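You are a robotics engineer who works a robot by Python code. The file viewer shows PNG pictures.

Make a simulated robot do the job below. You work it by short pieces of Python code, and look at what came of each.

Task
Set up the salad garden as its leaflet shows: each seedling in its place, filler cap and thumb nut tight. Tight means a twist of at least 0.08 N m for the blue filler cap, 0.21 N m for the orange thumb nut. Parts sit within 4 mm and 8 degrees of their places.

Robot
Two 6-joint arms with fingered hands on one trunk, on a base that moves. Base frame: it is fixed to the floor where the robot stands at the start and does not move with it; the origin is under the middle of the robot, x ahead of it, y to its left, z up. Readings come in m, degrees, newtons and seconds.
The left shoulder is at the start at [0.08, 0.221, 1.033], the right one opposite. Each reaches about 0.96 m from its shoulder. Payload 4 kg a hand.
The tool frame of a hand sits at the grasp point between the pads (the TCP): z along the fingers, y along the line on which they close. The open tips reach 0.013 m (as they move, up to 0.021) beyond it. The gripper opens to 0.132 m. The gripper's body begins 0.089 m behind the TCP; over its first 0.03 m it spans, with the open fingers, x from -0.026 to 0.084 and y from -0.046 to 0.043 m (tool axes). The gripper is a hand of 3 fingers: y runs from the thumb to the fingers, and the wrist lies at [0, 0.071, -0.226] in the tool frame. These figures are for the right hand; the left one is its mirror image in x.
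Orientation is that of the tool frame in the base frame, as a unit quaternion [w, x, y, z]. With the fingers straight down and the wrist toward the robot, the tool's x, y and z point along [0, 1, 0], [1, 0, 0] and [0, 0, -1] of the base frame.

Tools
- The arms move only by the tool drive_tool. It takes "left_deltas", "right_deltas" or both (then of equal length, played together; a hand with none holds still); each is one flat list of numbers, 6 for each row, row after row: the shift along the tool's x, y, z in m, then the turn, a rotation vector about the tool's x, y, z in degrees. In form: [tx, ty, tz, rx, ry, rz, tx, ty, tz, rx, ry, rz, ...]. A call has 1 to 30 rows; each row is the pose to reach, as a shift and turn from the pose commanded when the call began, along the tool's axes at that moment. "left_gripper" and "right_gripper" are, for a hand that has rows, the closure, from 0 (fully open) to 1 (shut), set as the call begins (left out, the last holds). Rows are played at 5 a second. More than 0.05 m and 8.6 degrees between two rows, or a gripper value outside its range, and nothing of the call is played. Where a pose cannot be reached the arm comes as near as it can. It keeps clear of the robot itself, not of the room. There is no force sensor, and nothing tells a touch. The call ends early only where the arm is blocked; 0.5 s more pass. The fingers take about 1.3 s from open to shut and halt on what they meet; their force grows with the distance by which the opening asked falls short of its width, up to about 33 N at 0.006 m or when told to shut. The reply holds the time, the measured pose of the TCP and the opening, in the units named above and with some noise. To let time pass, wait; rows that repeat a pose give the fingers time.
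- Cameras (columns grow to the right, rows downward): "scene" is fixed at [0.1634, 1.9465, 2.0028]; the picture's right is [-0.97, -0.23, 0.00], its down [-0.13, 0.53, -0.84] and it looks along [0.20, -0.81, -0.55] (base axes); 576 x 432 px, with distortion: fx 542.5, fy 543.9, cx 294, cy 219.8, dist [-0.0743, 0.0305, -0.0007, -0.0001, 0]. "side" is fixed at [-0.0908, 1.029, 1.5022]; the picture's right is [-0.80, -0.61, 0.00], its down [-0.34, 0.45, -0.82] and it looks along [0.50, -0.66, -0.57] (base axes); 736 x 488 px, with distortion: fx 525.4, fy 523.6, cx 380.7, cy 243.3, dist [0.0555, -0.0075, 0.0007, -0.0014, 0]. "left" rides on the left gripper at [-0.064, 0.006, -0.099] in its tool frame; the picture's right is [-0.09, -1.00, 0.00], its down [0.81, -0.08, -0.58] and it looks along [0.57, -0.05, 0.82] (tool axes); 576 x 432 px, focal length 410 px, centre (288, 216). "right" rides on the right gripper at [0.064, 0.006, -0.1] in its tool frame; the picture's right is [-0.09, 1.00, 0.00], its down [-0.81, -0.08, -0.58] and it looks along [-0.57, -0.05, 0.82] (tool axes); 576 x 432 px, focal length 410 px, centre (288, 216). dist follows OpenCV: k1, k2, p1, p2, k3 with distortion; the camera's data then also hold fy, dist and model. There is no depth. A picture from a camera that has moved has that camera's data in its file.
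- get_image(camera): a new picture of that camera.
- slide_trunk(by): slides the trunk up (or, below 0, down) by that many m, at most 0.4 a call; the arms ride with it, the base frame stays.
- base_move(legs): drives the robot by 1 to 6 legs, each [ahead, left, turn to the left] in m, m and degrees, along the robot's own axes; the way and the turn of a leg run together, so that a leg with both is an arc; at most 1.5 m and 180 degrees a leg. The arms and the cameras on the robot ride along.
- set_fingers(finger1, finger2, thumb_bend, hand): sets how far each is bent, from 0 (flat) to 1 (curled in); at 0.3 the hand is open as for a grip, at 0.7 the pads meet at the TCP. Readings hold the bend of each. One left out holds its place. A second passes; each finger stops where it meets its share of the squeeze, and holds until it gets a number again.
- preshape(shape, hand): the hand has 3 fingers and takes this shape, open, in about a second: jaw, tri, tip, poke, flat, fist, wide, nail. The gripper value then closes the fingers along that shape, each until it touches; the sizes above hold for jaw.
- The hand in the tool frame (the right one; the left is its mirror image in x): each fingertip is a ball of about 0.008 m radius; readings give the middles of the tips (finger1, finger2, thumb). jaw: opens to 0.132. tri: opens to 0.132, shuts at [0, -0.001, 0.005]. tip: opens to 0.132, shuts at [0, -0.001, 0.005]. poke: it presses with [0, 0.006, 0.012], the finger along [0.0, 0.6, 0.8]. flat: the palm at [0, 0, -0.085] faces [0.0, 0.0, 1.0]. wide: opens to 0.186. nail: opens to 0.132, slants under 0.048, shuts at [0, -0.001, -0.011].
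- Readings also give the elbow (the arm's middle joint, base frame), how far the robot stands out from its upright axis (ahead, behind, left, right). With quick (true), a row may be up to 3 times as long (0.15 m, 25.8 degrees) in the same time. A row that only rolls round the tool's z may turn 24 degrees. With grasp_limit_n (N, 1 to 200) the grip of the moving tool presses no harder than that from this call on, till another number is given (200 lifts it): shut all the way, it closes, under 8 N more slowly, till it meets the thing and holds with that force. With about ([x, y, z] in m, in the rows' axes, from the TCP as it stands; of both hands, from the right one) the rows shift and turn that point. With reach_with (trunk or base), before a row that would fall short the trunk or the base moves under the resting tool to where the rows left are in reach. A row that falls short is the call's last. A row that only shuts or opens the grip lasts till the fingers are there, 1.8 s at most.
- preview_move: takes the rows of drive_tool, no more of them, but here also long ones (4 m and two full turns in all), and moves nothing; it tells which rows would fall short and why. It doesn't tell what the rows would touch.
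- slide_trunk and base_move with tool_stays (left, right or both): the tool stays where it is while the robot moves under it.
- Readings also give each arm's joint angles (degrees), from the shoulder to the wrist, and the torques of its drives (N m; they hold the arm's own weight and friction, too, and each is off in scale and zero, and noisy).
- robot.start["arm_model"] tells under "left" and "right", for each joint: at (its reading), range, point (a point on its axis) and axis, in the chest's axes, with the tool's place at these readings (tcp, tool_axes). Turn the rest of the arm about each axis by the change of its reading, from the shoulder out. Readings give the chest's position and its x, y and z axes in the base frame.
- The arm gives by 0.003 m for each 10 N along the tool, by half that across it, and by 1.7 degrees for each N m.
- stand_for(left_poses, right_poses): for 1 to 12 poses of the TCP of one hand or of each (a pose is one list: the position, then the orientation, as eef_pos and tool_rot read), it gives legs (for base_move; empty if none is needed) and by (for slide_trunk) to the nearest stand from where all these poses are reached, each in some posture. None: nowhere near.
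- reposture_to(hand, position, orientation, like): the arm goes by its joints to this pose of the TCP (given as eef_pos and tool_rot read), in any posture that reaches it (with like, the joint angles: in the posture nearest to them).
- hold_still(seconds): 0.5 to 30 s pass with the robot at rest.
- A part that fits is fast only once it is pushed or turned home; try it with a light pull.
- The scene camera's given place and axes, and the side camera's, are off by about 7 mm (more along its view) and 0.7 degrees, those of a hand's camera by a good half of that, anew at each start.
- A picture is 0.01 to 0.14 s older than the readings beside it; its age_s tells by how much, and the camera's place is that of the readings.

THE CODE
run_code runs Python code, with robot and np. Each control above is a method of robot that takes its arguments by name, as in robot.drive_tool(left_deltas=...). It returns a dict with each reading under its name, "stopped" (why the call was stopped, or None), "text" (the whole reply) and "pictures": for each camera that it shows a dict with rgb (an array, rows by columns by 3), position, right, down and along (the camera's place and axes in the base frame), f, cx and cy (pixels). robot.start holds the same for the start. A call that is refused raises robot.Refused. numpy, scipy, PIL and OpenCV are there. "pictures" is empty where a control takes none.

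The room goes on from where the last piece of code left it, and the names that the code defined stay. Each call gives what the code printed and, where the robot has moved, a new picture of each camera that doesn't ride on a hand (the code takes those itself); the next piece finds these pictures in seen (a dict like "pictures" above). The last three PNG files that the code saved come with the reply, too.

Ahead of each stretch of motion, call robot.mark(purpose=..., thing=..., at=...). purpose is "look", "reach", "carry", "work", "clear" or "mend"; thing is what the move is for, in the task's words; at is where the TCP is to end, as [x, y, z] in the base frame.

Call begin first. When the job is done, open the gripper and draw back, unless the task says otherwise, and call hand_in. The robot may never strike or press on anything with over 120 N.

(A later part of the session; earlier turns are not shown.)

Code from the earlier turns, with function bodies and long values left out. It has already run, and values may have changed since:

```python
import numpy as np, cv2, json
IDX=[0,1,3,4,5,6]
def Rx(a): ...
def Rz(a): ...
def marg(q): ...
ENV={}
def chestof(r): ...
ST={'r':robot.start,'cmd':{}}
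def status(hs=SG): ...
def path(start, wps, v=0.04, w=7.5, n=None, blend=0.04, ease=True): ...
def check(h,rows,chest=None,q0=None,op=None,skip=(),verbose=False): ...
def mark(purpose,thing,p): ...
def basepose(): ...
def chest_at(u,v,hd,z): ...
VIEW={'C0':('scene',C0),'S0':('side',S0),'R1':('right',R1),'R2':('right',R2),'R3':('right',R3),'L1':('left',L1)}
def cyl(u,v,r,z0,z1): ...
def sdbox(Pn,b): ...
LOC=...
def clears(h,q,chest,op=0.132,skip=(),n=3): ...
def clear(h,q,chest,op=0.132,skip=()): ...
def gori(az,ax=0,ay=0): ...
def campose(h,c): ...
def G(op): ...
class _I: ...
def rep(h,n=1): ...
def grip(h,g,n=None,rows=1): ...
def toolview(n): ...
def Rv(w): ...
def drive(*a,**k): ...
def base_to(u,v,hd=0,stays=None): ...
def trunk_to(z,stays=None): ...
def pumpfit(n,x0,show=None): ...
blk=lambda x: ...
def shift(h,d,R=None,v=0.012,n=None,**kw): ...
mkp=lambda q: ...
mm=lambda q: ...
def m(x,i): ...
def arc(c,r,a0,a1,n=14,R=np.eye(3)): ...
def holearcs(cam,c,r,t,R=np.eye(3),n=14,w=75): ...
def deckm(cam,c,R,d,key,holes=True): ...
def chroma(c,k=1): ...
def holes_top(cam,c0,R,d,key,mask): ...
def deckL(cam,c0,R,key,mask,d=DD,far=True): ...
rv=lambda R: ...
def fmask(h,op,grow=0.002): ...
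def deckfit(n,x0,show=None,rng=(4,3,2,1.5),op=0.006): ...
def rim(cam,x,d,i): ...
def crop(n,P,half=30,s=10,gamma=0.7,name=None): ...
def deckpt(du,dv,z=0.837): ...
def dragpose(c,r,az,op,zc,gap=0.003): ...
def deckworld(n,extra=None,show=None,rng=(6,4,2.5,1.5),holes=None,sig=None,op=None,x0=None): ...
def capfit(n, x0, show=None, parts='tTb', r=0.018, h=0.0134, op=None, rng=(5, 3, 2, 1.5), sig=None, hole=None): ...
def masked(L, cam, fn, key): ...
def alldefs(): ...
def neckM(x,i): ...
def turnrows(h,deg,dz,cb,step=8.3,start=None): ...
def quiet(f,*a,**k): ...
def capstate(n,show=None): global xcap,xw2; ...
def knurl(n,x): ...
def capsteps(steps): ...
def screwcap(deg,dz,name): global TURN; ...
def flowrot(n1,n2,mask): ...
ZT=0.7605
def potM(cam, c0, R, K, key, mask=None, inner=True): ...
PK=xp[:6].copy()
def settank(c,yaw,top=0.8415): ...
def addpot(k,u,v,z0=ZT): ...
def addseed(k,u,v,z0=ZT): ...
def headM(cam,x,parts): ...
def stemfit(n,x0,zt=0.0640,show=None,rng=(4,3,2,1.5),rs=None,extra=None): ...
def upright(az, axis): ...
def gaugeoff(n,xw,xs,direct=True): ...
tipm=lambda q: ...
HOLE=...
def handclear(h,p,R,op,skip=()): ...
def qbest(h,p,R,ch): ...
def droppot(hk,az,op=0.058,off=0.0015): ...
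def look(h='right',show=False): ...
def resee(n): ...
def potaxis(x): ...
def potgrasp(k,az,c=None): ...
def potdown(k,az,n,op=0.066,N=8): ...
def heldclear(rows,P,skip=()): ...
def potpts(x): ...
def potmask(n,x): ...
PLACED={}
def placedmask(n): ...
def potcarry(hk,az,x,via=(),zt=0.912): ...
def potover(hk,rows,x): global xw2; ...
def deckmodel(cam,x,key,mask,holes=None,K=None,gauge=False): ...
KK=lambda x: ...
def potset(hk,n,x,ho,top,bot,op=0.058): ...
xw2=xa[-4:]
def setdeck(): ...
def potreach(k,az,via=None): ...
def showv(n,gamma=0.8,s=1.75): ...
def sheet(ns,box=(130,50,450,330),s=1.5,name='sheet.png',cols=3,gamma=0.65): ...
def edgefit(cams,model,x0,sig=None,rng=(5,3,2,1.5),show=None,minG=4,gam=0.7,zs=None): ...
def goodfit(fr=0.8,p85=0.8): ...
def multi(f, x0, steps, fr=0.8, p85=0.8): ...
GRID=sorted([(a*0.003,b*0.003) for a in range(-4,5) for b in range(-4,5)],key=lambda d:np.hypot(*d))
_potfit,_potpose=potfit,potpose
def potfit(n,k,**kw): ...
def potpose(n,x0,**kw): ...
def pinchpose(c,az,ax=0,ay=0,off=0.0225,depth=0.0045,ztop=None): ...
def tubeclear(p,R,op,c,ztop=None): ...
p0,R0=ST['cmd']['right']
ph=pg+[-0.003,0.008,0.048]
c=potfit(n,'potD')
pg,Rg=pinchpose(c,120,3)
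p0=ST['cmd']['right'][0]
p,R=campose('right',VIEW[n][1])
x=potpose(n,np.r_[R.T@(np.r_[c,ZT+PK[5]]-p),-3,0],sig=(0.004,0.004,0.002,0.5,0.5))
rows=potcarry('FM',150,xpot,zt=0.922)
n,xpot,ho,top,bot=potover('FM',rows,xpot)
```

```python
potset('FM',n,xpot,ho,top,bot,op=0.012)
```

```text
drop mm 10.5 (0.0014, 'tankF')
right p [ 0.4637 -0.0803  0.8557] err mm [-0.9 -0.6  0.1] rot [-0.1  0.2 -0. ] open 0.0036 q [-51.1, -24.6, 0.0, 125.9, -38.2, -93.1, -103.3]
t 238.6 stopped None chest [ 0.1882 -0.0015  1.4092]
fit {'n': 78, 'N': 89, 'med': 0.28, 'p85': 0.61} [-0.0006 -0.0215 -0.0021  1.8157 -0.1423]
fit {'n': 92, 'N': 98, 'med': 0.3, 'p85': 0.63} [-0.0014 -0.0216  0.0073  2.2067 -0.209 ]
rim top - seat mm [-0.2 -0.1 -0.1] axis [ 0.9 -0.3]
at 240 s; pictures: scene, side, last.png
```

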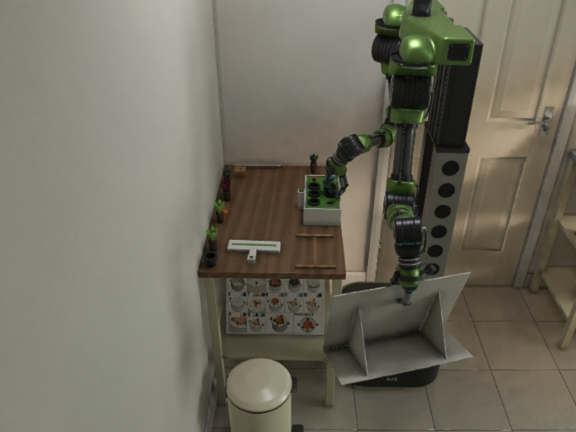

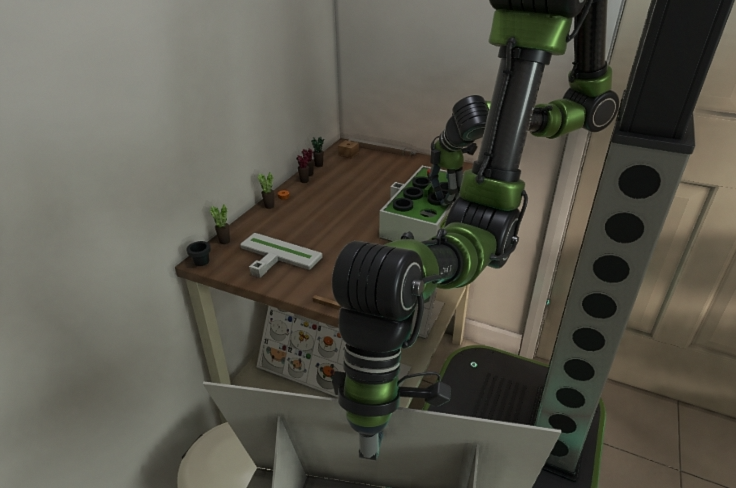

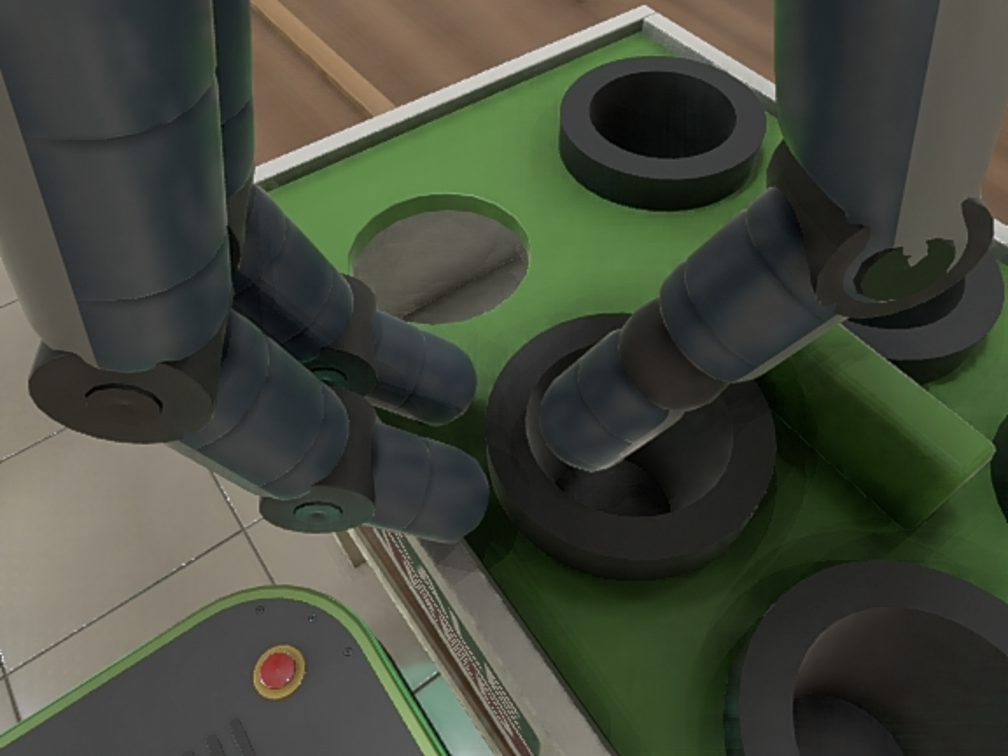

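```python
tv=toolview('R65');xt=np.array([-0.0009,0.0009,0.0188]);Rp=Rx(180)@Rv([0.87,0.57,0])
ph_=np.degrees(np.arctan2(*(Rp.T@(tv['position']-xt))[1::-1]))
x=edgefit([tv],lambda x,i:[arc(xt-Rp[:,2]*x[0],x[1],ph_+180-85,ph_+180+85,30,Rp)],[0.038,0.0135],rng=(4,3,2,1.5),minG=1);print('depth, floor r',x)
print(ST['r']['stands out'],ENV['back'],ENV['bin'],ENV['lamp'],ENV['lamphub'])
for px in ((900,225),):pass
ch=chestof(ST['r'])
for bv in (0.0,0.06,0.10,0.15):
    for z in (1.41,1.37,1.33,1.29,1.25):
        c_=chest_at(0.186,bv,0.3,z);best=None
        for az in range(160,216,5):
            for ax in (0,4,8,12):
                p,R=pinchpose(np.array(LOC['potA']),az,ax,0);q=qbest('right',p,R,c_)
                if q is None or q[6]>0 or q[3]<18 or marg(q)<3: continue
                cl=clear('right',q,c_,0.016,('potA','potA_b'))
                if cl[0]>=0.004 and (best is None or ax<best[1]):best=(az,ax,cl,q[IDX].round(0).tolist())
        if best:print(bv,z,best)
```

```text
fit n 29 / 30 med px 0.31 p85 0.66 x [0.0386 0.0139]
depth, floor r [0.0386 0.0139]
[0.334, 0.29, 0.735, 0.39] (array([1.074, 0.   , 1.   ]), array([0.1, 2. , 2. ]), array([[ 0.9999, -0.0157,  0.    ],
       [ 0.0157,  0.9999,  0.    ],
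       [ 0.    ,  0.    ,  1.    ]])) ('cyl', array([0.74 , 0.53 , 0.235]), 0.17, 0.235) (array([0.7795, 0.186 , 0.7695]), array([0.0995, 0.03  , 0.0075]), array([[1., 0., 0.],
       [0., 1., 0.],
       [0., 0., 1.]])) (array([0.7835, 0.253 , 0.774 ]), array([0.0135, 0.037 , 0.012 ]), array([[1., 0., 0.],
       [0., 1., 0.],
       [0., 0., 1.]]))
0.06 1.25 (205, 8, (0.014, 'back', 'finger'), [-36.0, 61.0, 21.0, -15.0, -35.0, -160.0])
0.1 1.33 (205, 12, (0.018, 'back', 'finger'), [-33.0, 53.0, 22.0, -17.0, -24.0, -159.0])
0.1 1.29 (195, 8, (0.013, 'back', 'finger'), [-35.0, 56.0, 25.0, -26.0, -37.0, -145.0])
0.1 1.25 (190, 4, (0.009, 'back', 'finger'), [-35.0, 60.0, 24.0, -25.0, -45.0, -143.0])
0.15 1.37 (195, 12, (0.017, 'back', 'finger'), [-32.0, 49.0, 23.0, -34.0, -24.0, -138.0])
0.15 1.33 (195, 4, (0.01, 'back', 'finger'), [-31.0, 54.0, 22.0, -20.0, -35.0, -151.0])
0.15 1.29 (185, 0, (0.006, 'back', 'finger'), [-32.0, 60.0, 18.0, -25.0, -44.0, -140.0])
0.15 1.25 (170, 0, (0.006, 'back', 'finger'), [-34.0, 63.0, 19.0, -33.0, -55.0, -123.0])
at 240 s; pictures: none, as the robot has not moved
```

```python
def addseed(k,u,v,z0=ZT):
    r_,h_={'red':(0.018,0.086),'kal':(0.021,0.096),'rom':(0.020,0.096)}[k[:3]]
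    ENV[k]=cyl(u,v,0.0163,z0,z0+0.045);ENV[k+'_l0']=cyl(u,v,0.012,z0+0.045,z0+0.058);ENV[k+'_lv']=cyl(u,v,r_,z0+0.058,z0+h_)
def delseed(k):
    for s in('','_l0','_lv'):ENV.pop(k+s,None)
SEEDS=['rom1','rom2','red1','red2','kale1','kale2']
for k in SEEDS:addseed(k,*LOC[k])
# back wall through the points measured at its foot
wp=np.array([[0.9748,0.031],[0.9752,-0.0672],[0.976,-0.1278],[0.9806,-0.2451],[0.9832,-0.3696],[0.9836,-0.4898],[0.970,0.26]]);kf=np.polyfit(wp[:,1],wp[:,0],1);print(kf)
ENV['back']=(np.array([kf[1]+0.1,0,1]),np.array([0.1,2,2.]),Rz(-np.degrees(kf[0])))
def seedpose(c,az,ax,ay,top=None,hi=0.0045):
    # the highest of the three tips lies hi below the plug's top
    R=gori(az,ax,ay);T=np.array([[0.012,0.020,0.005],[-0.012,0.020,0.005],[0,-0.0215,0.004]])-[0,0.001,0.0047];z=(T@R.T)[:,2]
    top=ZT+0.0452 if top is None else top
    return np.r_[c,top-hi-z.max()]-R@[0,0.001,0.0047],R,z.max()-z.min()
def seedsearch(k,chests,gone=(),op=0.040,top=6,azs=range(70,205,5),axs=range(-4,25,4),ays=range(-28,13,4),maxsp=0.016):
    sk=tuple(g+s for g in (k,)+tuple(gone) for s in('','_l0','_lv','_b'));out=[]
    near=[e for e in ENV if e not in sk and sdbox(np.array([np.r_[LOC[k],0.85]]),ENV[e])[0]<0.15];skip=tuple(e for e in ENV if e not in near)
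    for az in azs:
        for ax in axs:
            for ay in ays:
                p,R,sp=seedpose(LOC[k],az,ax,ay)
                if sp>maxsp:continue
                c=handclear('right',p,R,op,skip)
                if c[0]<-0.002:continue
                for chs in chests:
                    c_=chest_at(*chs);q=qbest('right',p,R,c_)
                    if q is not None and q[6]<=0 and q[3]>=18 and marg(q)>=3: out.append((round(min(c[0],0.006)-0.35*sp,4),c,round(sp*1000),az,ax,ay,chs[1::2],q[IDX].round(0).astype(int).tolist()));break
    out.sort(key=lambda o:-o[0])
    for o in out[:top]:print(k,o[1:])
    return out
o=seedsearch('rom1',[(0.186,0.15,0.3,z) for z in(1.37,1.33,1.29,1.25,1.21)],('potA',))
o=seedsearch('rom2',[(0.186,0.15,0.3,z) for z in(1.41,1.37,1.33)],top=4)
B0=[(0.186,0.0,0.3,z) for z in(1.41,1.37,1.33)]
for k,g in(('red1',()),('kale1',()),('red2',()),('red2',('red1',)),('red2',('kale1',)),('red1',('red2',)),('kale1',('red2',)),('red2',('red1','kale1'))):
    print(k,'gone',g);o=seedsearch(k,B0,g,top=3)
```

```text
[-0.0195  0.9748]
rom1 ((0.0135, 'back'), 4, 105, -4, -8, (0.15, 1.21), [-27, 65, 22, -37, -88, -74])
rom1 ((0.0111, 'back'), 4, 110, -4, -8, (0.15, 1.21), [-26, 62, 29, -37, -88, -80])
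rom1 ((0.0139, 'back'), 3, 110, 0, -8, (0.15, 1.21), [-28, 63, 25, -41, -88, -77])
rom1 ((0.0086, 'back'), 4, 115, -4, -8, (0.15, 1.25), [-26, 63, 19, -37, -78, -79])
rom1 ((0.0112, 'back'), 3, 115, 0, -8, (0.15, 1.21), [-28, 60, 32, -41, -87, -84])
rom1 ((0.0069, 'back'), 3, 120, 0, -8, (0.15, 1.25), [-27, 60, 26, -41, -79, -83])
rom2 ((0.0133, 'back'), 2, 100, 0, -4, (0.15, 1.33), [-13, 56, 19, -41, -78, -75])
rom2 ((0.0118, 'back'), 2, 105, 0, -4, (0.15, 1.33), [-13, 52, 28, -41, -78, -82])
rom2 ((0.0102, 'back'), 2, 110, 0, -4, (0.15, 1.33), [-13, 49, 33, -41, -76, -88])
rom2 ((0.0087, 'back'), 2, 115, 0, -4, (0.15, 1.33), [-12, 47, 37, -40, -75, -93])
red1 gone ()
red1 ((0.0067, 'back'), 12, 155, 16, 0, (0.0, 1.41), [-12, 31, 46, -52, -39, -113])
red1 ((0.006, 'back'), 13, 150, 16, 4, (0.0, 1.41), [-14, 36, 37, -59, -45, -105])
red1 ((0.0064, 'back'), 13, 160, 16, -4, (0.0, 1.41), [-9, 28, 51, -43, -34, -122])
kale1 gone ()
kale1 ((0.0062, 'red2_lv'), 7, 125, -4, -16, (0.0, 1.41), [4, 40, 35, -27, -43, -109])
kale1 ((0.0068, 'back'), 7, 130, 4, -16, (0.0, 1.41), [3, 34, 44, -35, -42, -107])
kale1 ((0.0057, 'back'), 6, 130, 4, -12, (0.0, 1.41), [2, 37, 39, -38, -44, -106])
red2 gone ()
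red2 ((-0.0009, 'red1'), 13, 160, 12, -20, (0.0, 1.41), [1, 27, 52, -8, -25, -146])
red2 ((-0.0002, 'back'), 15, 160, 20, 0, (0.0, 1.41), [-7, 28, 49, -52, -30, -118])
red2 ((-0.0007, 'back'), 14, 160, 16, -8, (0.0, 1.41), [-4, 28, 52, -34, -28, -129])
red2 gone ('red1',)
red2 ((0.0062, 'kale1_lv'), 7, 70, -4, -16, (0.0, 1.33), [-8, 46, 38, -39, -90, -54])
red2 ((0.0067, 'kale1_lv'), 7, 70, 0, -16, (0.0, 1.33), [-9, 50, 30, -42, -90, -51])
red2 ((0.0078, 'kale1_lv'), 8, 70, -4, -20, (0.0, 1.37), [-9, 46, 30, -41, -82, -46])
red2 gone ('kale1',)
red2 ((-0.0016, 'red1'), 11, 155, 4, -28, (0.0, 1.41), [5, 30, 48, 9, -27, -154])
red2 ((-0.0009, 'red1'), 13, 160, 12, -20, (0.0, 1.41), [1, 27, 52, -8, -25, -146])
red2 ((-0.0002, 'back'), 15, 160, 20, 0, (0.0, 1.41), [-7, 28, 49, -52, -30, -118])
red1 gone ('red2',)
red1 ((0.0129, 'back'), 1, 105, 0, 0, (0.0, 1.33), [-11, 55, 21, -41, -77, -84])
red1 ((0.0116, 'back'), 1, 110, 0, 0, (0.0, 1.33), [-11, 51, 29, -41, -77, -90])
red1 ((0.0103, 'back'), 1, 115, 0, 0, (0.0, 1.33), [-11, 49, 34, -40, -75, -96])
kale1 gone ('red2',)
kale1 ((0.0125, 'back'), 2, 95, 0, -4, (0.0, 1.33), [-1, 53, 25, -41, -76, -82])
kale1 ((0.011, 'back'), 2, 100, 0, -4, (0.0, 1.33), [-1, 50, 31, -41, -75, -88])
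kale1 ((0.0095, 'back'), 2, 105, 0, -4, (0.0, 1.33), [-1, 48, 35, -40, -73, -94])
red2 gone ('red1', 'kale1')
red2 ((0.016, 'back'), 2, 95, 0, -4, (0.0, 1.33), [-7, 54, 24, -41, -79, -77])
red2 ((0.0145, 'back'), 2, 100, 0, -4, (0.0, 1.33), [-7, 50, 31, -41, -78, -83])
red2 ((0.0129, 'back'), 2, 105, 0, -4, (0.0, 1.33), [-7, 48, 35, -40, -77, -89])
at 240 s; pictures: none, as the robot has not moved
```

```python
p0,R0=ST['cmd']['right']
rows=path((p0,R0),[(p0+[0,0,0.04],R0),((0.60,-0.03,0.93),gori(175,3))],v=0.04,blend=0.02);check('right',rows,skip=('deck','pFM'))
mark('reach','pot',np.r_[LOC['potA'],0.80]);drive(right=rows,rg=G(0.015))
r=base_to(0.184,0.14,0.3);status();print(r['stands out'])
ch=chestof(ST['r']);bp=basepose()
for z in (1.35,1.33,1.31,1.29):
    c_=(np.r_[ch[0][:2],z],ch[1])
    for ax in (3,6,9):
        o=[]
        for az in range(175,211,5):
            p,R=pinchpose(np.array(LOC['potA']),az,ax,0);q=qbest('right',p,R,c_)
            o.append(None if q is None or q[6]>0 else (round(q[3]),round(172+q[6]),round(clear('right',q,c_,0.016,('potA','potA_b'))[0]*1000)))
        print(z,ax,o)
```

```text
right rows 6 clear (0.02, 'tankF', 'finger', 0) joint margin 15.8 max step 9.0 end q [ -38.   -6.    0.  123.  -28.  -83. -142.]
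base [0.185  0.1402 0.4   ] None
left p [0.3001 0.7923 0.9313] err mm [-0.1 -0.1 -0.2] rot [ 0.   0.1 -0. ] open 0.0 q [83.9, 10.0, 0.0, 106.9, -8.2, -93.9, -162.2]
right p [0.599  0.1164 0.927 ] err mm [-0.7  0.6  0.1] rot [0.  0.  0.1] open 0.0144 q [-38.2, -6.2, 0.0, 122.4, -28.5, -83.2, -141.2]
t 243.6 stopped None chest [0.1864 0.1414 1.41  ]
[0.474, 0.29, 0.734, 0.32]
1.35 3 [None, None, None, None, None, None, None, None]
1.35 6 [None, None, None, None, None, None, None, None]
1.35 9 [None, None, None, None, (17, 31, 14), (23, 17, 14), (25, 4, 15), None]
1.33 3 [None, None, None, None, None, None, None, None]
1.33 6 [None, None, None, None, (21, 24, 11), (25, 13, 11), (27, 2, 12), None]
1.33 9 [None, None, (20, 46, 13), (27, 34, 13), (31, 24, 14), (33, 13, 14), (35, 2, 15), None]
1.31 3 [None, None, None, None, (21, 20, 8), (25, 10, 9), (26, 1, 10), None]
1.31 6 [None, None, (23, 39, 10), (29, 29, 11), (32, 19, 11), (34, 10, 11), (35, 1, 12), None]
1.31 9 [None, (26, 48, 13), (32, 39, 13), (35, 29, 13), (38, 20, 14), (40, 11, 14), (41, 1, 15), None]
1.29 3 [None, None, (23, 34, 8), (28, 25, 8), (31, 17, 8), (33, 8, 9), (34, 0, 10), None]
1.29 6 [(17, 53, 11), (27, 42, 10), (32, 34, 10), (36, 26, 11), (38, 17, 11), (40, 9, 11), (41, 0, 12), None]
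1.29 9 [(28, 52, 13), (34, 43, 13), (38, 35, 13), (41, 27, 13), (43, 18, 14), (45, 9, 14), (46, 0, 15), None]
at 244 s; pictures: scene, side
```

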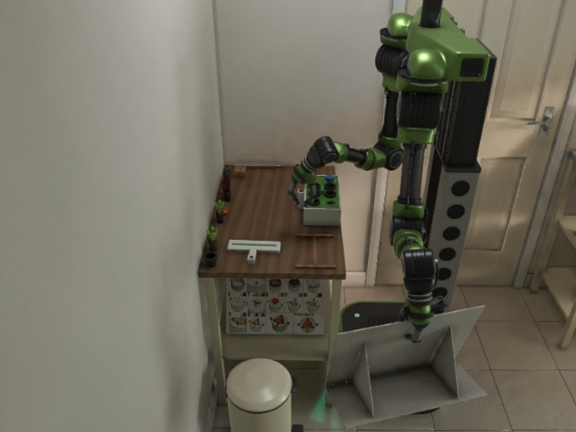

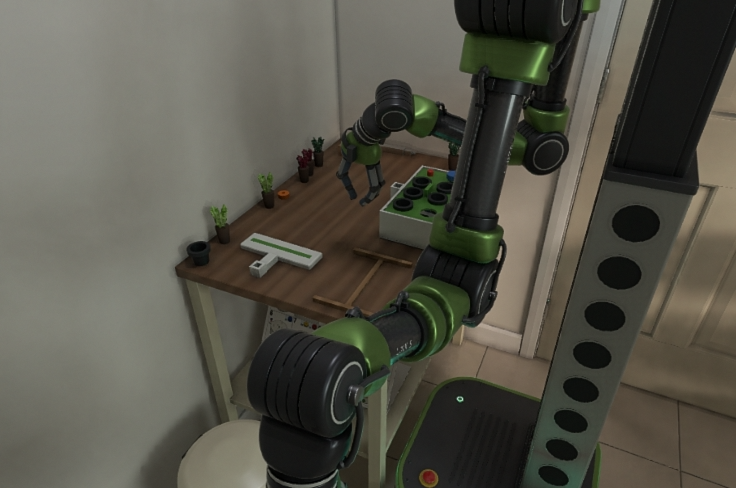

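```python
def overtrunk(ph,Rg,ztr,via=(),op=None,skip=()):
    # rows that bring the hand to where lowering the trunk to ztr leaves it at ph
    dz=ST['r']['chest position'][2]-ztr;rows=path(ST['cmd']['right'],list(via)+[(ph+[0,0,dz],Rg)],v=0.045,blend=0.03)
    q=check('right',rows,op=op,skip=skip);ch=chestof(ST['r']);c_=(ch[0]-[0,0,dz],ch[1])
    print('after trunk',clears('right',q,c_,op or ST['r']['right_opening'],skip,2),'left',clears('left',np.array(ST['r']['left_joint angles']),c_,0.0,(),1));return rows
pg,Rg=pinchpose(np.array(LOC['potA']),192,6)
rows=overtrunk(pg+[-0.012,0,0.048],Rg,1.305)
drive(right=rows);trunk_to(1.305);status()
n=look(show=True);c=potfit(n,'potA')
```

```text
right rows 9 clear (0.023, 'back', 'finger', 8) joint margin 18.8 max step 13.1 end q [ -33.   46.    0.   50.  -19.  -53. -153.]
after trunk [(0.023, 'back', 'finger'), (0.037, 'potA', 'finger')] left [(0.215, 'table', 'elbow')]
trunk 1.3049 None
left p [0.3009 0.793  0.8264] err mm [ 0.6 -0.4 -0. ] rot [ 0. -0. -0.] open 0.0 q [84.1, 9.9, 0.0, 107.1, -8.1, -93.9, -162.3]
right p [0.8934 0.2925 0.854 ] err mm [-0.6  0.1  0.8] rot [ 0. -0.  0.] open 0.014 q [-32.7, 45.1, 0.0, 51.7, -19.0, -54.3, -153.3]
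t 248.7 stopped None chest [0.1862 0.1437 1.3049]
fit {'n': 81, 'N': 86, 'med': 0.25, 'p85': 0.47} [0.9291 0.2943]
at 249 s; pictures: scene, side, last.png
```

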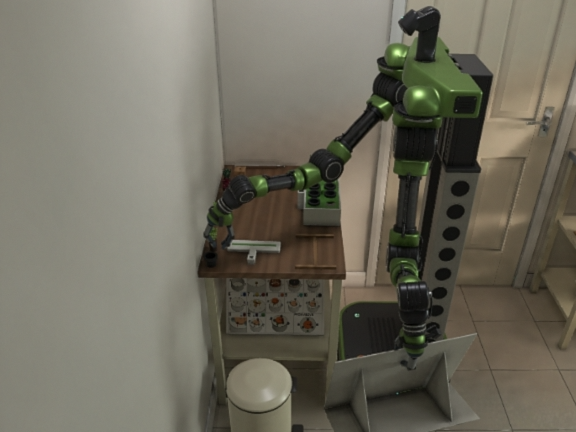

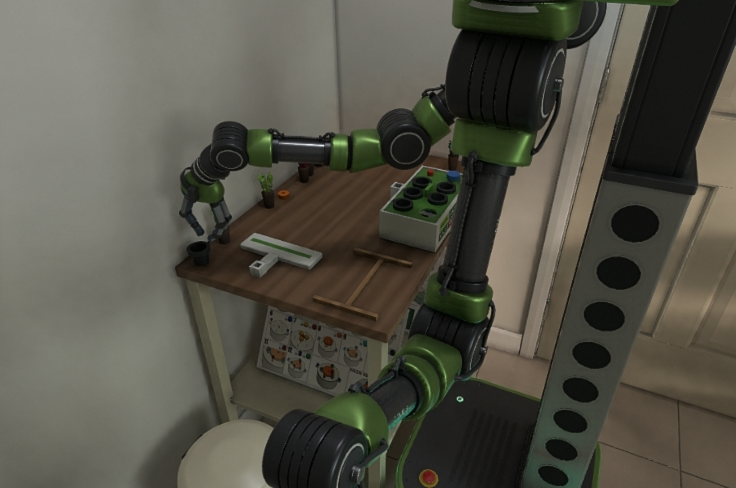

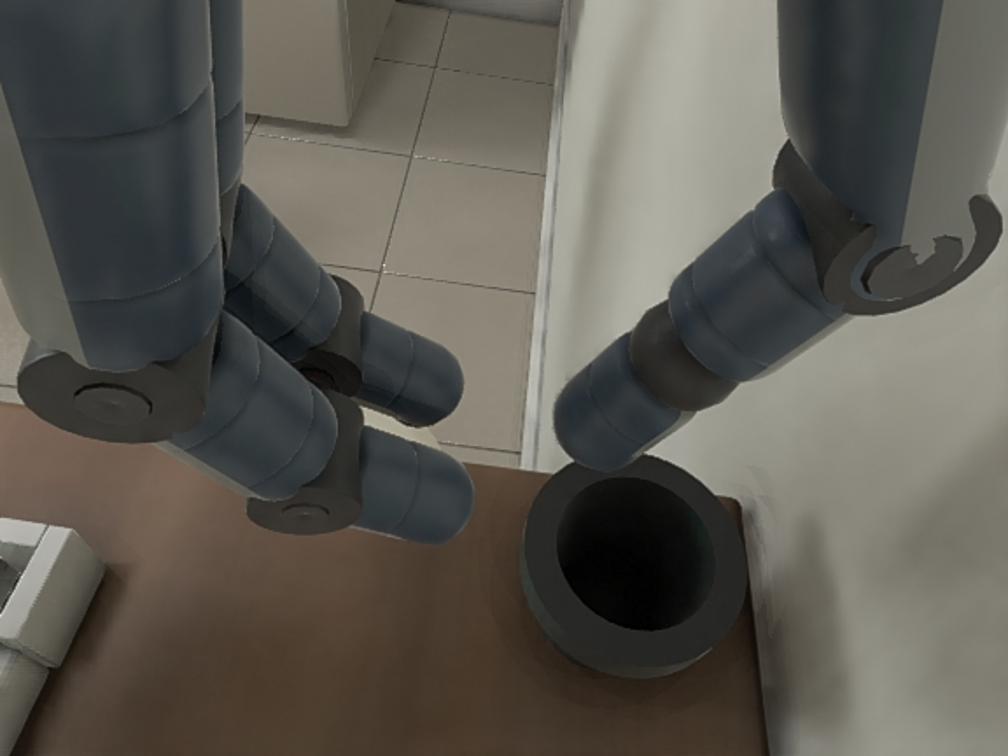

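```python
resee(n);pg,Rg=pinchpose(c,192,6,0,0.0222,0.005)
rows=path(ST['cmd']['right'],[(pg+[0,0,0.022],Rg),(pg,Rg)],v=0.016,blend=0.008)
check('right',rows,skip=('potA','potA_b'));drive(right=rows);status(['right'])
n=look(show=True);p,R=campose('right',VIEW[n][1]);x=potpose(n,np.r_[R.T@(np.r_[c,ZT+PK[5]]-p),-6,0],sig=(0.004,0.004,0.002,0.5,0.5))
assert abs(x[0])<0.003 and abs(x[1]+0.022)<0.003 and -0.002<x[2]<0.003
r=grip('right',1.0,8);n=look(show=True);xpot=potpose(n,x+[0,0.001,-0.002,5,0]);ENV.pop('potA');ENV.pop('potA_b')
```

```text
right rows 5 clear (0.011, 'back', 'finger', 2) joint margin 19.2 max step 4.6 end q [ -32.   50.    0.   33.  -22.  -41. -149.]
right p [0.9051 0.2888 0.8019] err mm [-1.8 -0.8 -0. ] rot [-0.1 -0.1  0.2] open 0.014 q [-31.9, 49.1, 0.0, 35.8, -21.5, -42.6, -149.5]
t 250.1 stopped None chest [0.1866 0.144  1.3049]
fit {'n': 96, 'N': 103, 'med': 0.21, 'p85': 0.48} [ 0.0001 -0.0226  0.0023 -6.0859  0.0854]
opening 0.0001 tips [[0.0116, 0.0086, 0.0066], [-0.0113, 0.0082, 0.0063], [-0.0011, -0.0081, 0.0044]]
fit {'n': 72, 'N': 80, 'med': 0.24, 'p85': 0.51} [-0.0006 -0.0197 -0.0014  2.3711 -0.3784]
at 251 s; pictures: scene, side, last.png
```

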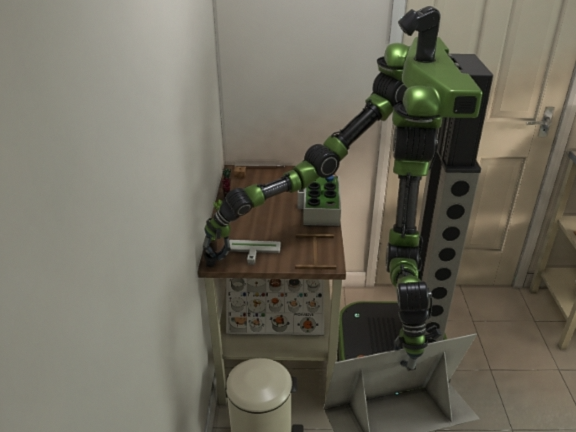

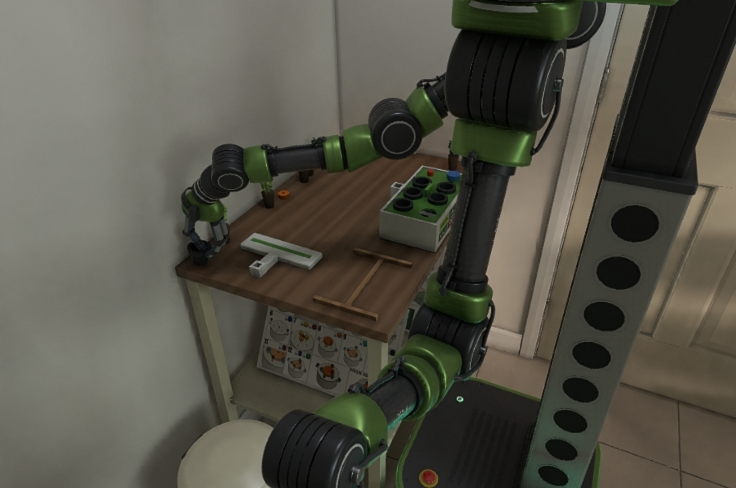

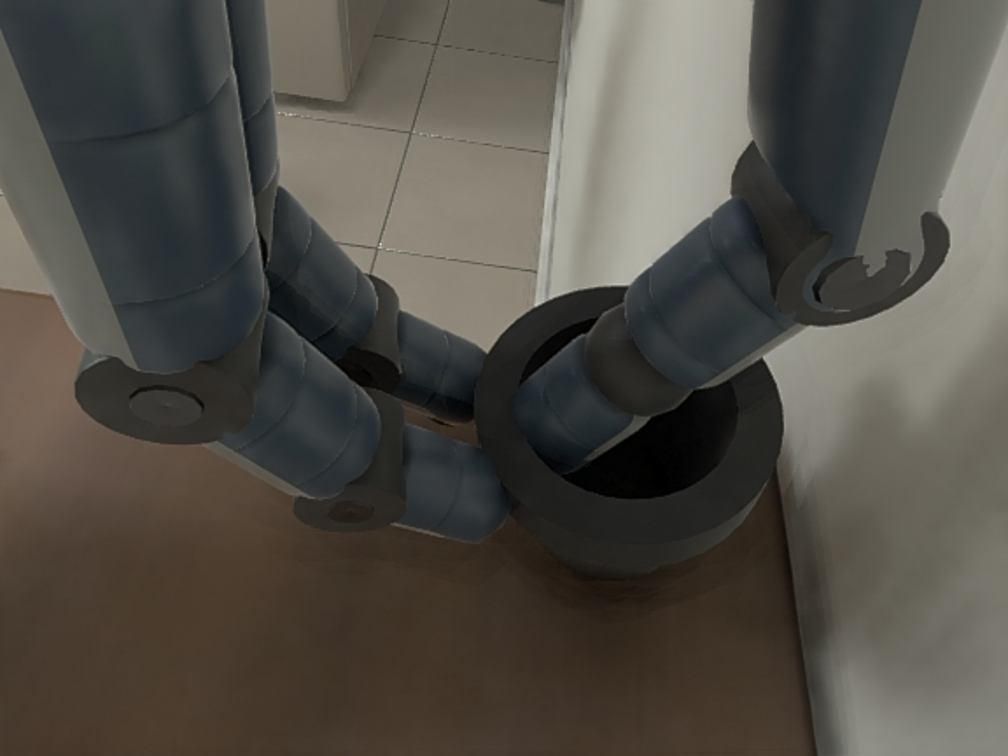

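```python
mark('carry','pot',deckpt(*HOLE['FL'],0.856))
r=trunk_to(1.40);n=look(show=True);xpot=potpose(n,xpot);print(r['right_fingertips'])
ch=chestof(ST['r'])
for az in(105,115,125,135,145,155,165):
    for dz in np.arange(0,0.03,0.001):
        R=upright(az,potaxis(xpot));p=deckpt(*HOLE['FL'],0.847+dz)-R@xpot[:3]
        if handclear('right',p,R,0.012)[0]>0.0012:break
    print(az,round(dz*1000),qbest('right',p+[0,0,0.04],R,ch).round(0))
rows=potcarry('FL',150,xpot,via=[((0.80,0.22,0.915),gori(183,4)),((0.52,0.02,0.915),gori(153))])
```

```text
trunk 1.3999 None
fit {'n': 73, 'N': 78, 'med': 0.22, 'p85': 0.46} [-0.0009 -0.0198 -0.0012  2.4644 -0.3729]
[[0.0128, 0.0078, 0.0057], [-0.0113, 0.0082, 0.0063], [-0.0011, -0.0081, 0.0044]]
105 6 [ -33.  -21.    0.  132.  -41. -117.  -88.]
115 6 [ -33.  -24.    0.  133.  -40. -111.  -95.]
125 7 [ -34.  -26.    0.  135.  -39. -104. -102.]
135 9 [ -33.  -28.    0.  137.  -37.  -97. -110.]
145 9 [ -32.  -31.    0.  138.  -34.  -90. -118.]
155 9 [ -29.  -33.    0.  139.  -30.  -83. -127.]
165 9 [ -26.  -35.    0.  140.  -24.  -76. -139.]
right rows 14 clear (0.031, 'back', 'finger', 0) joint margin 8.7 max step 16.0 end q [ -31.  -32.    0.  138.  -32.  -86. -122.]
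held clear (0.014, 'deck')
at 253 s; pictures: scene, side, last.png
```

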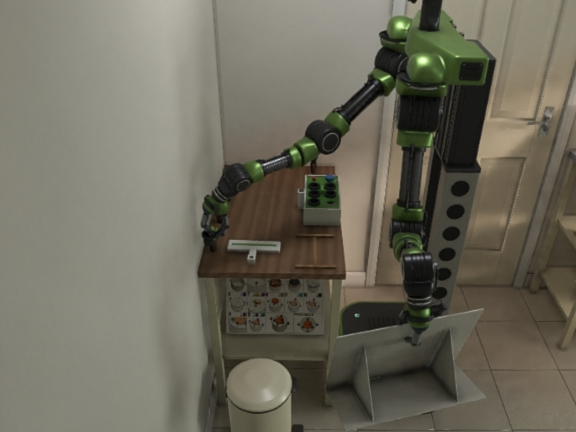

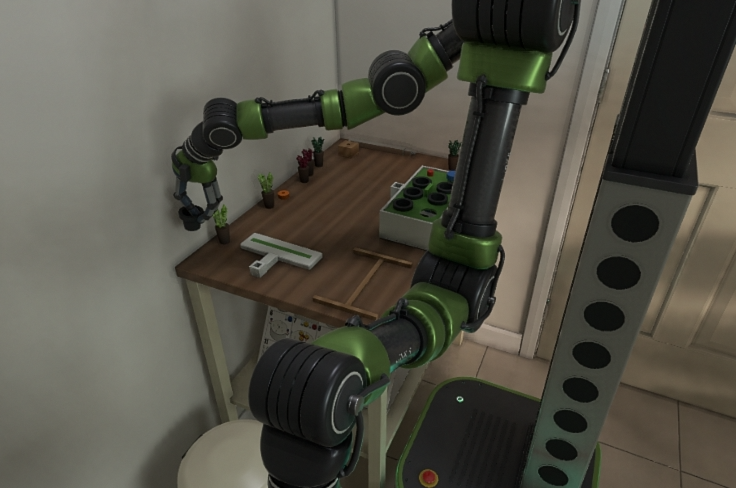

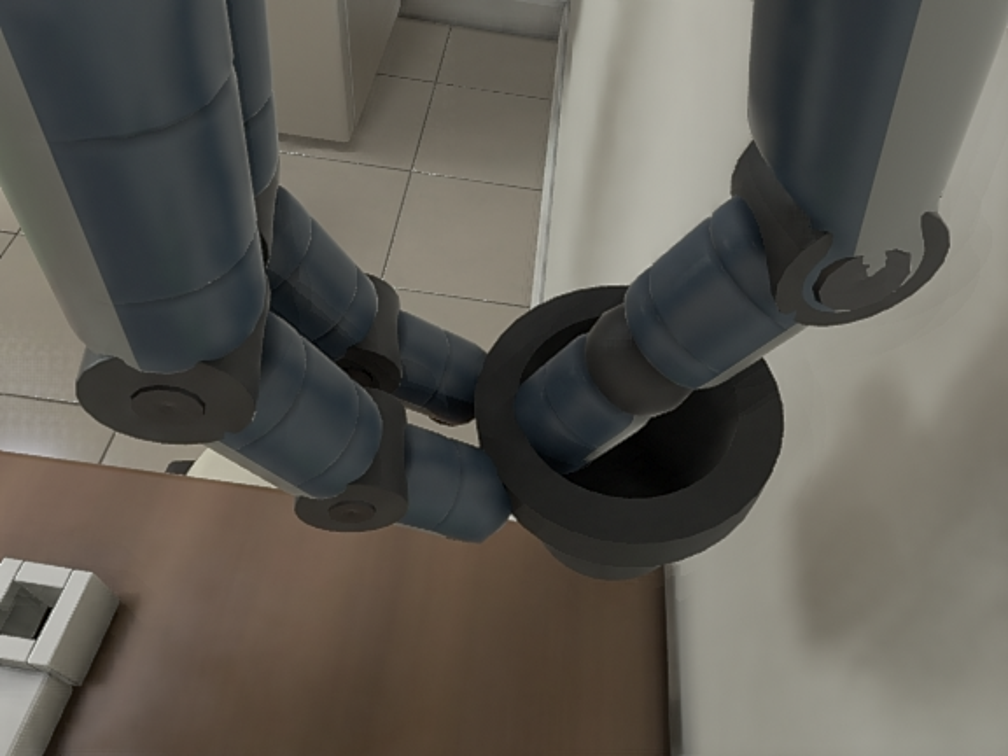

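```python
rows=potcarry('FL',130,xpot,via=[((0.80,0.22,0.915),gori(178,4)),((0.52,0.025,0.912),gori(136))])
n,xpot,ho,top,bot=potover('FL',rows,xpot);assert goodfit(0.8,0.9)
potset('FL',n,xpot,ho,top,bot,op=0.012)
```

```text
right rows 14 clear (0.031, 'back', 'finger', 0) joint margin 11.4 max step 15.6 end q [ -33.  -27.    0.  136.  -38. -100. -106.]
held clear (0.014, 'deck')
fit {'n': 73, 'N': 78, 'med': 0.25, 'p85': 0.56} [-0.0009 -0.0205 -0.0006  0.8088 -1.1325]
fit n 43 / 47 med px 0.21 p85 0.83 x [ 0.5168 -0.1157  0.8362 -1.2313]
top-hole [ 0.8 -0.8 55.4] bottom-hole [-0.4 -0.3 13.6]
drop mm 7.5 (0.0015, 'tankF')
right p [ 0.4718 -0.0099  0.855 ] err mm [0.4 2.3 0.3] rot [ 0.  -0.1  0.1] open 0.0001 q [-34.0, -28.2, 0.0, 129.6, -37.5, -95.4, -101.0]
t 258.3 stopped None chest [0.1854 0.1427 1.4005]
fit {'n': 72, 'N': 82, 'med': 0.33, 'p85': 0.95} [-0.001  -0.0205 -0.0005  1.9066 -0.4489]
Traceback (most recent call last):
  File "code169", line 3, in <module>
    potset('FL',n,xpot,ho,top,bot,op=0.012)
    ~~~~~~^^^^^^^^^^^^^^^^^^^^^^^^^^^^^^^^^
  File "code155", line 21, in potpose
    def potpose(n,x0,**kw): return multi(lambda x:_potpose(n,x,**kw),x0,GRID[:25])
                                   ~~~~~^^^^^^^^^^^^^^^^^^^^^^^^^^^^^^^^^^^^^^^^^^
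  File "code155", line 17, in multi
    FIT.update(best[2]);print('fit',FIT,best[1].round(4));assert goodfit(fr,p85),'poor fit';return best[1]
                                                                 ~~~~~~~^^^^^^^^
AssertionError: poor fit
at 258 s; pictures: scene, side, last.png
```

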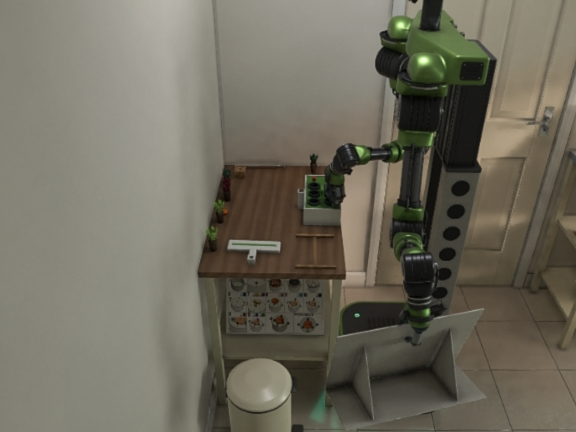

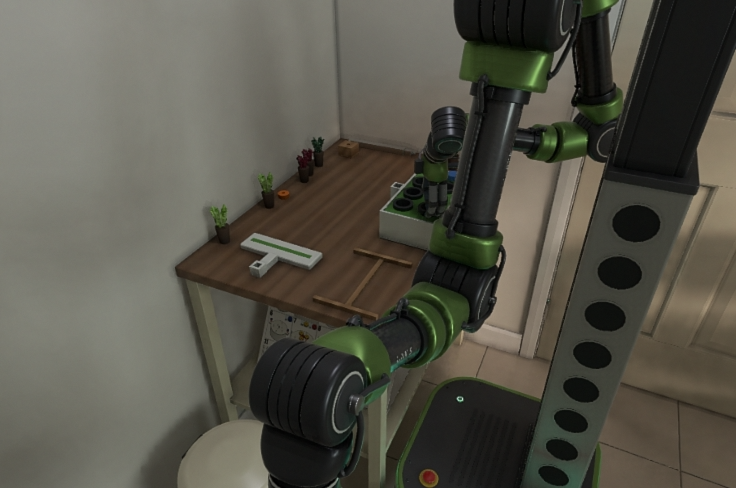

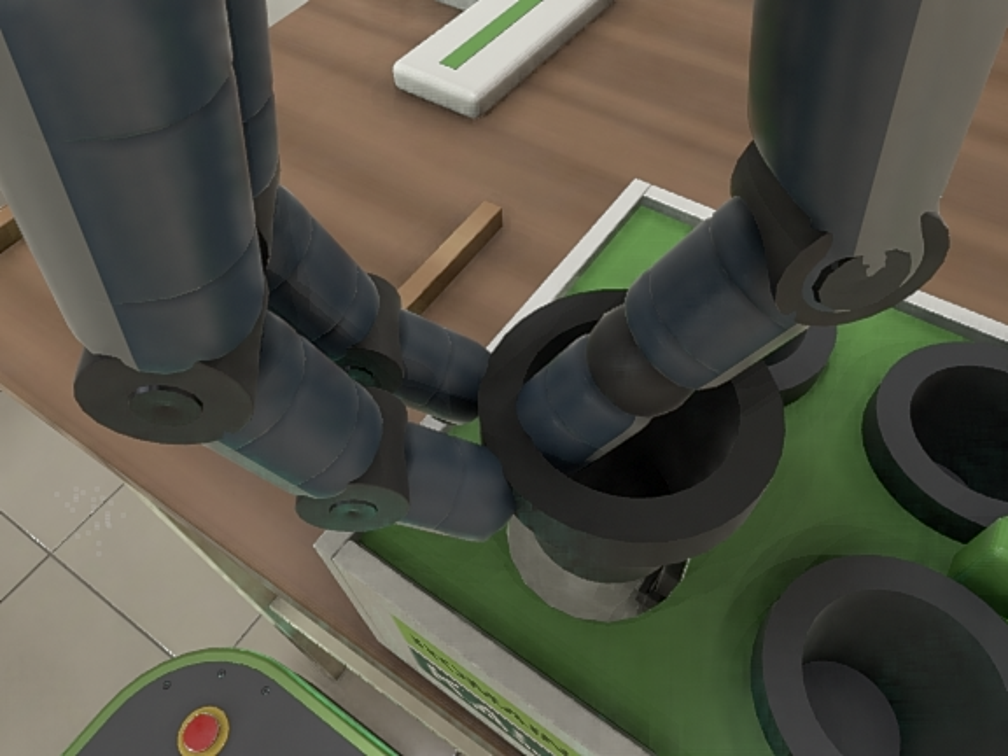

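```python
mark('clear','pot',ST['cmd']['right'][0]+[0,0,0.04])
drive(right=rep('right',1),rg=G(0.012));n=look(show=True)
p,R=campose('right',VIEW[n][1]);c=xw2[:3]+Rz(xw2[3])@np.r_[HOLE['FL'],0.010]
x2=multi(lambda x:_potpose(n,x,sig=(0.004,0.004,0.004,2,2),rng=(6,4,3,2,1.5)),np.r_[R.T@(c-p),2,0],GRID[:9],p85=1.0);print('rim top - seat mm',((p+R@x2[:3]-c)*1000).round(1),'axis',np.degrees(R@potaxis(x2))[:2].round(1))
PLACED['FL']=1;c=deckpt(*HOLE['FL']);ENV['pFL']=cyl(c[0],c[1],0.026,0.837,0.847)
ch=chestof(ST['r'])
o=seedsearch('rom1',[(0.1845,0.141,0.4,z) for z in(1.33,)],top=3);o=seedsearch('rom1',[(0.1845,0.141,0.4,z) for z in(1.30,)],top=3);o=seedsearch('rom1',[(0.1845,0.141,0.4,z) for z in(1.27,)],top=3)
o=seedsearch('rom2',[(0.1845,0.141,0.4,z) for z in(1.40,)],top=4)
```

```text
fit {'n': 91, 'N': 96, 'med': 0.29, 'p85': 0.58} [-0.0009 -0.0198  0.0057  2.6465 -0.1786]
rim top - seat mm [-0.1  2.6  1.6] axis [ 0.3 -0. ]
rom1 ((0.007, 'back'), 7, 125, 0, -16, (0.141, 1.33), [-27, 55, 20, -44, -62, -74])
rom1 ((0.0057, 'back'), 7, 125, -4, -16, (0.141, 1.33), [-26, 55, 21, -39, -60, -78])
rom1 ((0.0136, 'back'), 8, 115, -4, -20, (0.141, 1.33), [-27, 51, 26, -41, -66, -68])
rom1 ((0.0056, 'back'), 5, 125, 0, -12, (0.141, 1.3), [-27, 58, 20, -42, -67, -79])
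rom1 ((0.0165, 'back'), 7, 110, -4, -16, (0.141, 1.3), [-27, 58, 20, -40, -72, -66])
rom1 ((0.0128, 'back'), 7, 115, -4, -16, (0.141, 1.3), [-27, 54, 27, -39, -72, -73])
rom1 ((0.0119, 'back'), 5, 115, -4, -12, (0.141, 1.27), [-27, 58, 24, -38, -76, -77])
rom1 ((0.013, 'back'), 5, 115, 0, -12, (0.141, 1.27), [-28, 61, 20, -42, -76, -73])
rom1 ((0.0076, 'back'), 5, 120, -4, -12, (0.141, 1.27), [-26, 56, 30, -37, -75, -83])
rom2 ((0.0068, 'back'), 3, 125, 0, -8, (0.141, 1.4), [-12, 48, 23, -43, -55, -89])
rom2 ((0.0196, 'back'), 5, 110, -4, -12, (0.141, 1.4), [-11, 49, 21, -41, -59, -76])
rom2 ((0.0206, 'back'), 5, 110, 0, -12, (0.141, 1.4), [-13, 49, 19, -45, -61, -72])
rom2 ((0.0159, 'back'), 5, 115, -4, -12, (0.141, 1.4), [-11, 46, 26, -39, -58, -83])
at 260 s; pictures: scene, side, last.png
```

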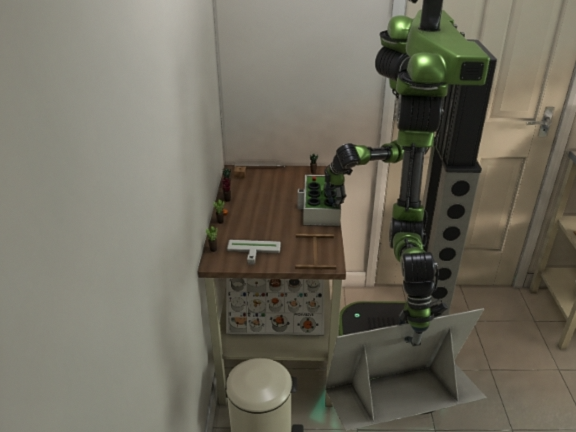

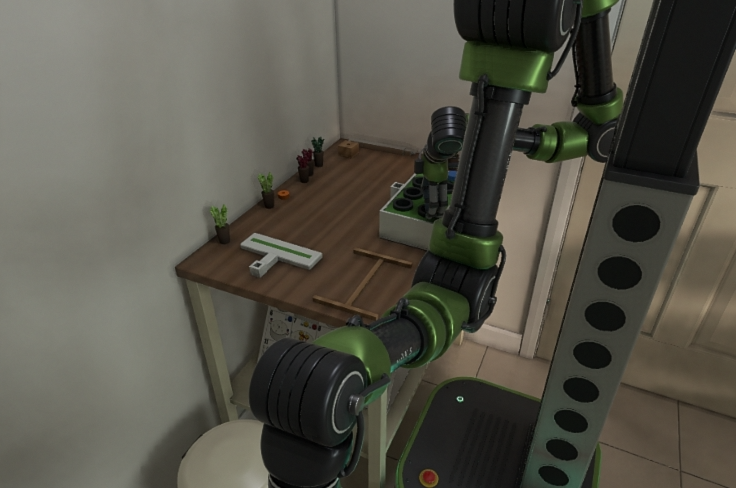

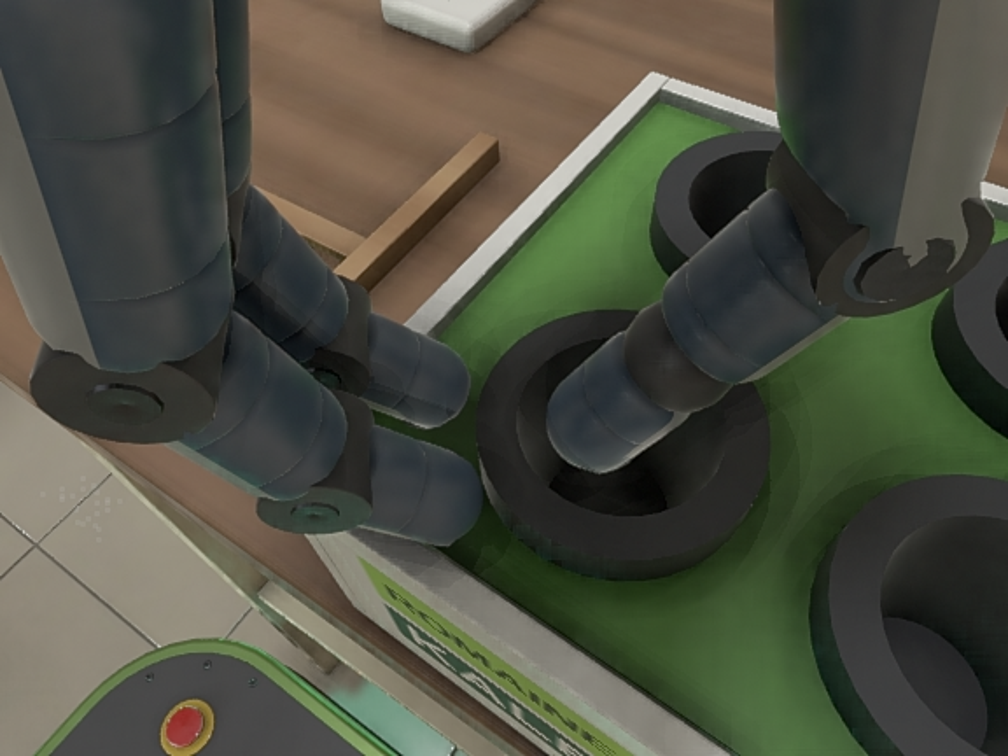

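```python
ZS=0.8536
def seedplace(hk,az,ax,ay,op=0.036):
    c=deckpt(*HOLE[hk])[:2]
    for dz in np.arange(0.0,0.03,0.001):
        p,R,sp=seedpose(c,az,ax,ay,ZS+dz)
        if handclear('right',p,R,op,tuple(k for k in ENV if k[0]=='s' and k[1:3] in HOLE))[0]>=0.0012:break
    return p,R,dz
def placetable(hk,ax,ay,chs,azs=range(100,201,10)):
    c_=chest_at(*chs);o=[]
    for az in azs:
        p,R,dz=seedplace(hk,az,ax,ay);qs=[qbest('right',p+[0,0,z],R,c_) for z in(0,0.05)]
        if any(q is None or q[6]>0 for q in qs):continue
        lv=min([handclear('right',p,R,0.036,tuple(e for e in ENV if e!=k))[0] for k in ENV if k[0]=='s' and k[1:3] in HOLE] or [0.099])
        o.append('%d:d%d/m%d/l%d'%(az,dz*1000,min(marg(q) for q in qs),lv*1000))
    print(hk,chs[1::2],(ax,ay),' '.join(o))
def putseed(hk,kind):
    c=deckpt(*HOLE[hk]);r_,h_={'red':(0.018,0.086),'kal':(0.021,0.096),'rom':(0.020,0.096)}[kind[:3]];z0=ZS-0.0452
    ENV['s'+hk]=cyl(c[0],c[1],0.0165,0.84,ZS);ENV['s'+hk+'_l0']=cyl(c[0],c[1],0.012,ZS,z0+0.058);ENV['s'+hk+'_lv']=cyl(c[0],c[1],r_,z0+0.058,z0+h_)
E0=dict(ENV);BL_=lambda z:(0.1845,0.141,0.4,z);B0_=lambda z,v=0.0:(0.185,v,0.4,z)
placetable('BL',-2,-16,BL_(1.31));placetable('BL',-2,-16,BL_(1.36));placetable('BL',-2,-16,BL_(1.40));putseed('BL','rom')
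placetable('FR',-2,-11,BL_(1.40));putseed('FR','rom')
placetable('BM',2,-15,B0_(1.40));putseed('BM','kal')
placetable('BR',16,0,B0_(1.40));placetable('FM',16,0,B0_(1.40));placetable('BR',0,-9,B0_(1.40));placetable('FM',0,-9,B0_(1.40));putseed('BR','red');putseed('FM','red')
placetable('FL',0,0,B0_(1.40));placetable('FL',0,-8,B0_(1.40))
ENV.clear();ENV.update(E0)
```

```text
BL (0.141, 1.31) (-2, -16) 100:d14/m-2/l99 110:d14/m1/l99 120:d14/m0/l99 130:d14/m-1/l99 140:d14/m-1/l99 150:d14/m-1/l99 160:d14/m-1/l99 170:d14/m0/l99 180:d14/m-2/l99
BL (0.141, 1.36) (-2, -16) 100:d14/m4/l99 110:d14/m6/l99 120:d14/m5/l99 130:d14/m4/l99 140:d14/m4/l99 150:d14/m4/l99 160:d14/m4/l99 170:d14/m5/l99 180:d14/m-5/l99
BL (0.141, 1.4) (-2, -16) 100:d14/m10/l99 110:d14/m12/l99 120:d14/m11/l99 130:d14/m10/l99 140:d14/m9/l99 150:d14/m9/l99 160:d14/m10/l99 170:d14/m6/l99 180:d14/m-7/l99
FR (0.141, 1.4) (-2, -11) 100:d12/m5/l81 110:d12/m4/l87 120:d12/m4/l93 130:d12/m4/l99 140:d12/m4/l104 150:d12/m-7/l108
BM (0.0, 1.4) (2, -15) 100:d14/m-3/l-9 110:d14/m4/l-4 120:d14/m12/l0 130:d14/m14/l6 140:d14/m13/l13 150:d22/m11/l17 160:d24/m10/l21 170:d24/m10/l21 180:d23/m10/l14 190:d21/m0/l9
BR (0.0, 1.4) (16, 0) 100:d22/m-8/l-20 110:d24/m-1/l-17 120:d27/m5/l-10 130:d24/m14/l0 140:d22/m16/l0 150:d23/m13/l-10 160:d26/m10/l-15 170:d25/m9/l-16 180:d22/m8/l-16 190:d22/m-2/l-16
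FM (0.0, 1.4) (16, 0) 100:d21/m-22/l1 110:d21/m-15/l4 120:d21/m-9/l9 130:d21/m-2/l15 140:d21/m4/l15 150:d21/m13/l10 160:d21/m12/l5 170:d21/m9/l2 180:d21/m8/l1 190:d21/m6/l3 200:d21/m5/l6
BR (0.0, 1.4) (0, -9) 100:d11/m1/l-10 110:d13/m8/l-7 120:d15/m13/l-1 130:d11/m12/l0 140:d11/m11/l-7 150:d11/m11/l-9 160:d11/m10/l-10 170:d11/m10/l-9 180:d11/m2/l-6
FM (0.0, 1.4) (0, -9) 100:d11/m-11/l-12 110:d11/m-4/l-8 120:d11/m2/l-4 130:d11/m10/l3 140:d16/m8/l13 150:d18/m7/l9 160:d19/m6/l2 170:d19/m5/l-4 180:d18/m5/l-9 190:d13/m6/l-10 200:d11/m-2/l-7
FL (0.0, 1.4) (0, 0) 100:d8/m-20/l-7 110:d8/m-15/l-1 120:d8/m-9/l6 130:d8/m-3/l11 140:d8/m2/l11 150:d8/m8/l3 160:d8/m15/l-4 170:d8/m15/l-9 180:d8/m14/l-9 190:d8/m13/l-9 200:d8/m12/l-3
FL (0.0, 1.4) (0, -8) 100:d11/m-17/l-6 110:d11/m-11/l-4 120:d11/m-5/l1 130:d11/m1/l9 140:d11/m8/l11 150:d11/m14/l10 160:d11/m13/l1 170:d11/m12/l-5 180:d11/m11/l-8 190:d11/m10/l-9 200:d11/m10/l-7
at 260 s; pictures: none, as the robot has not moved
```

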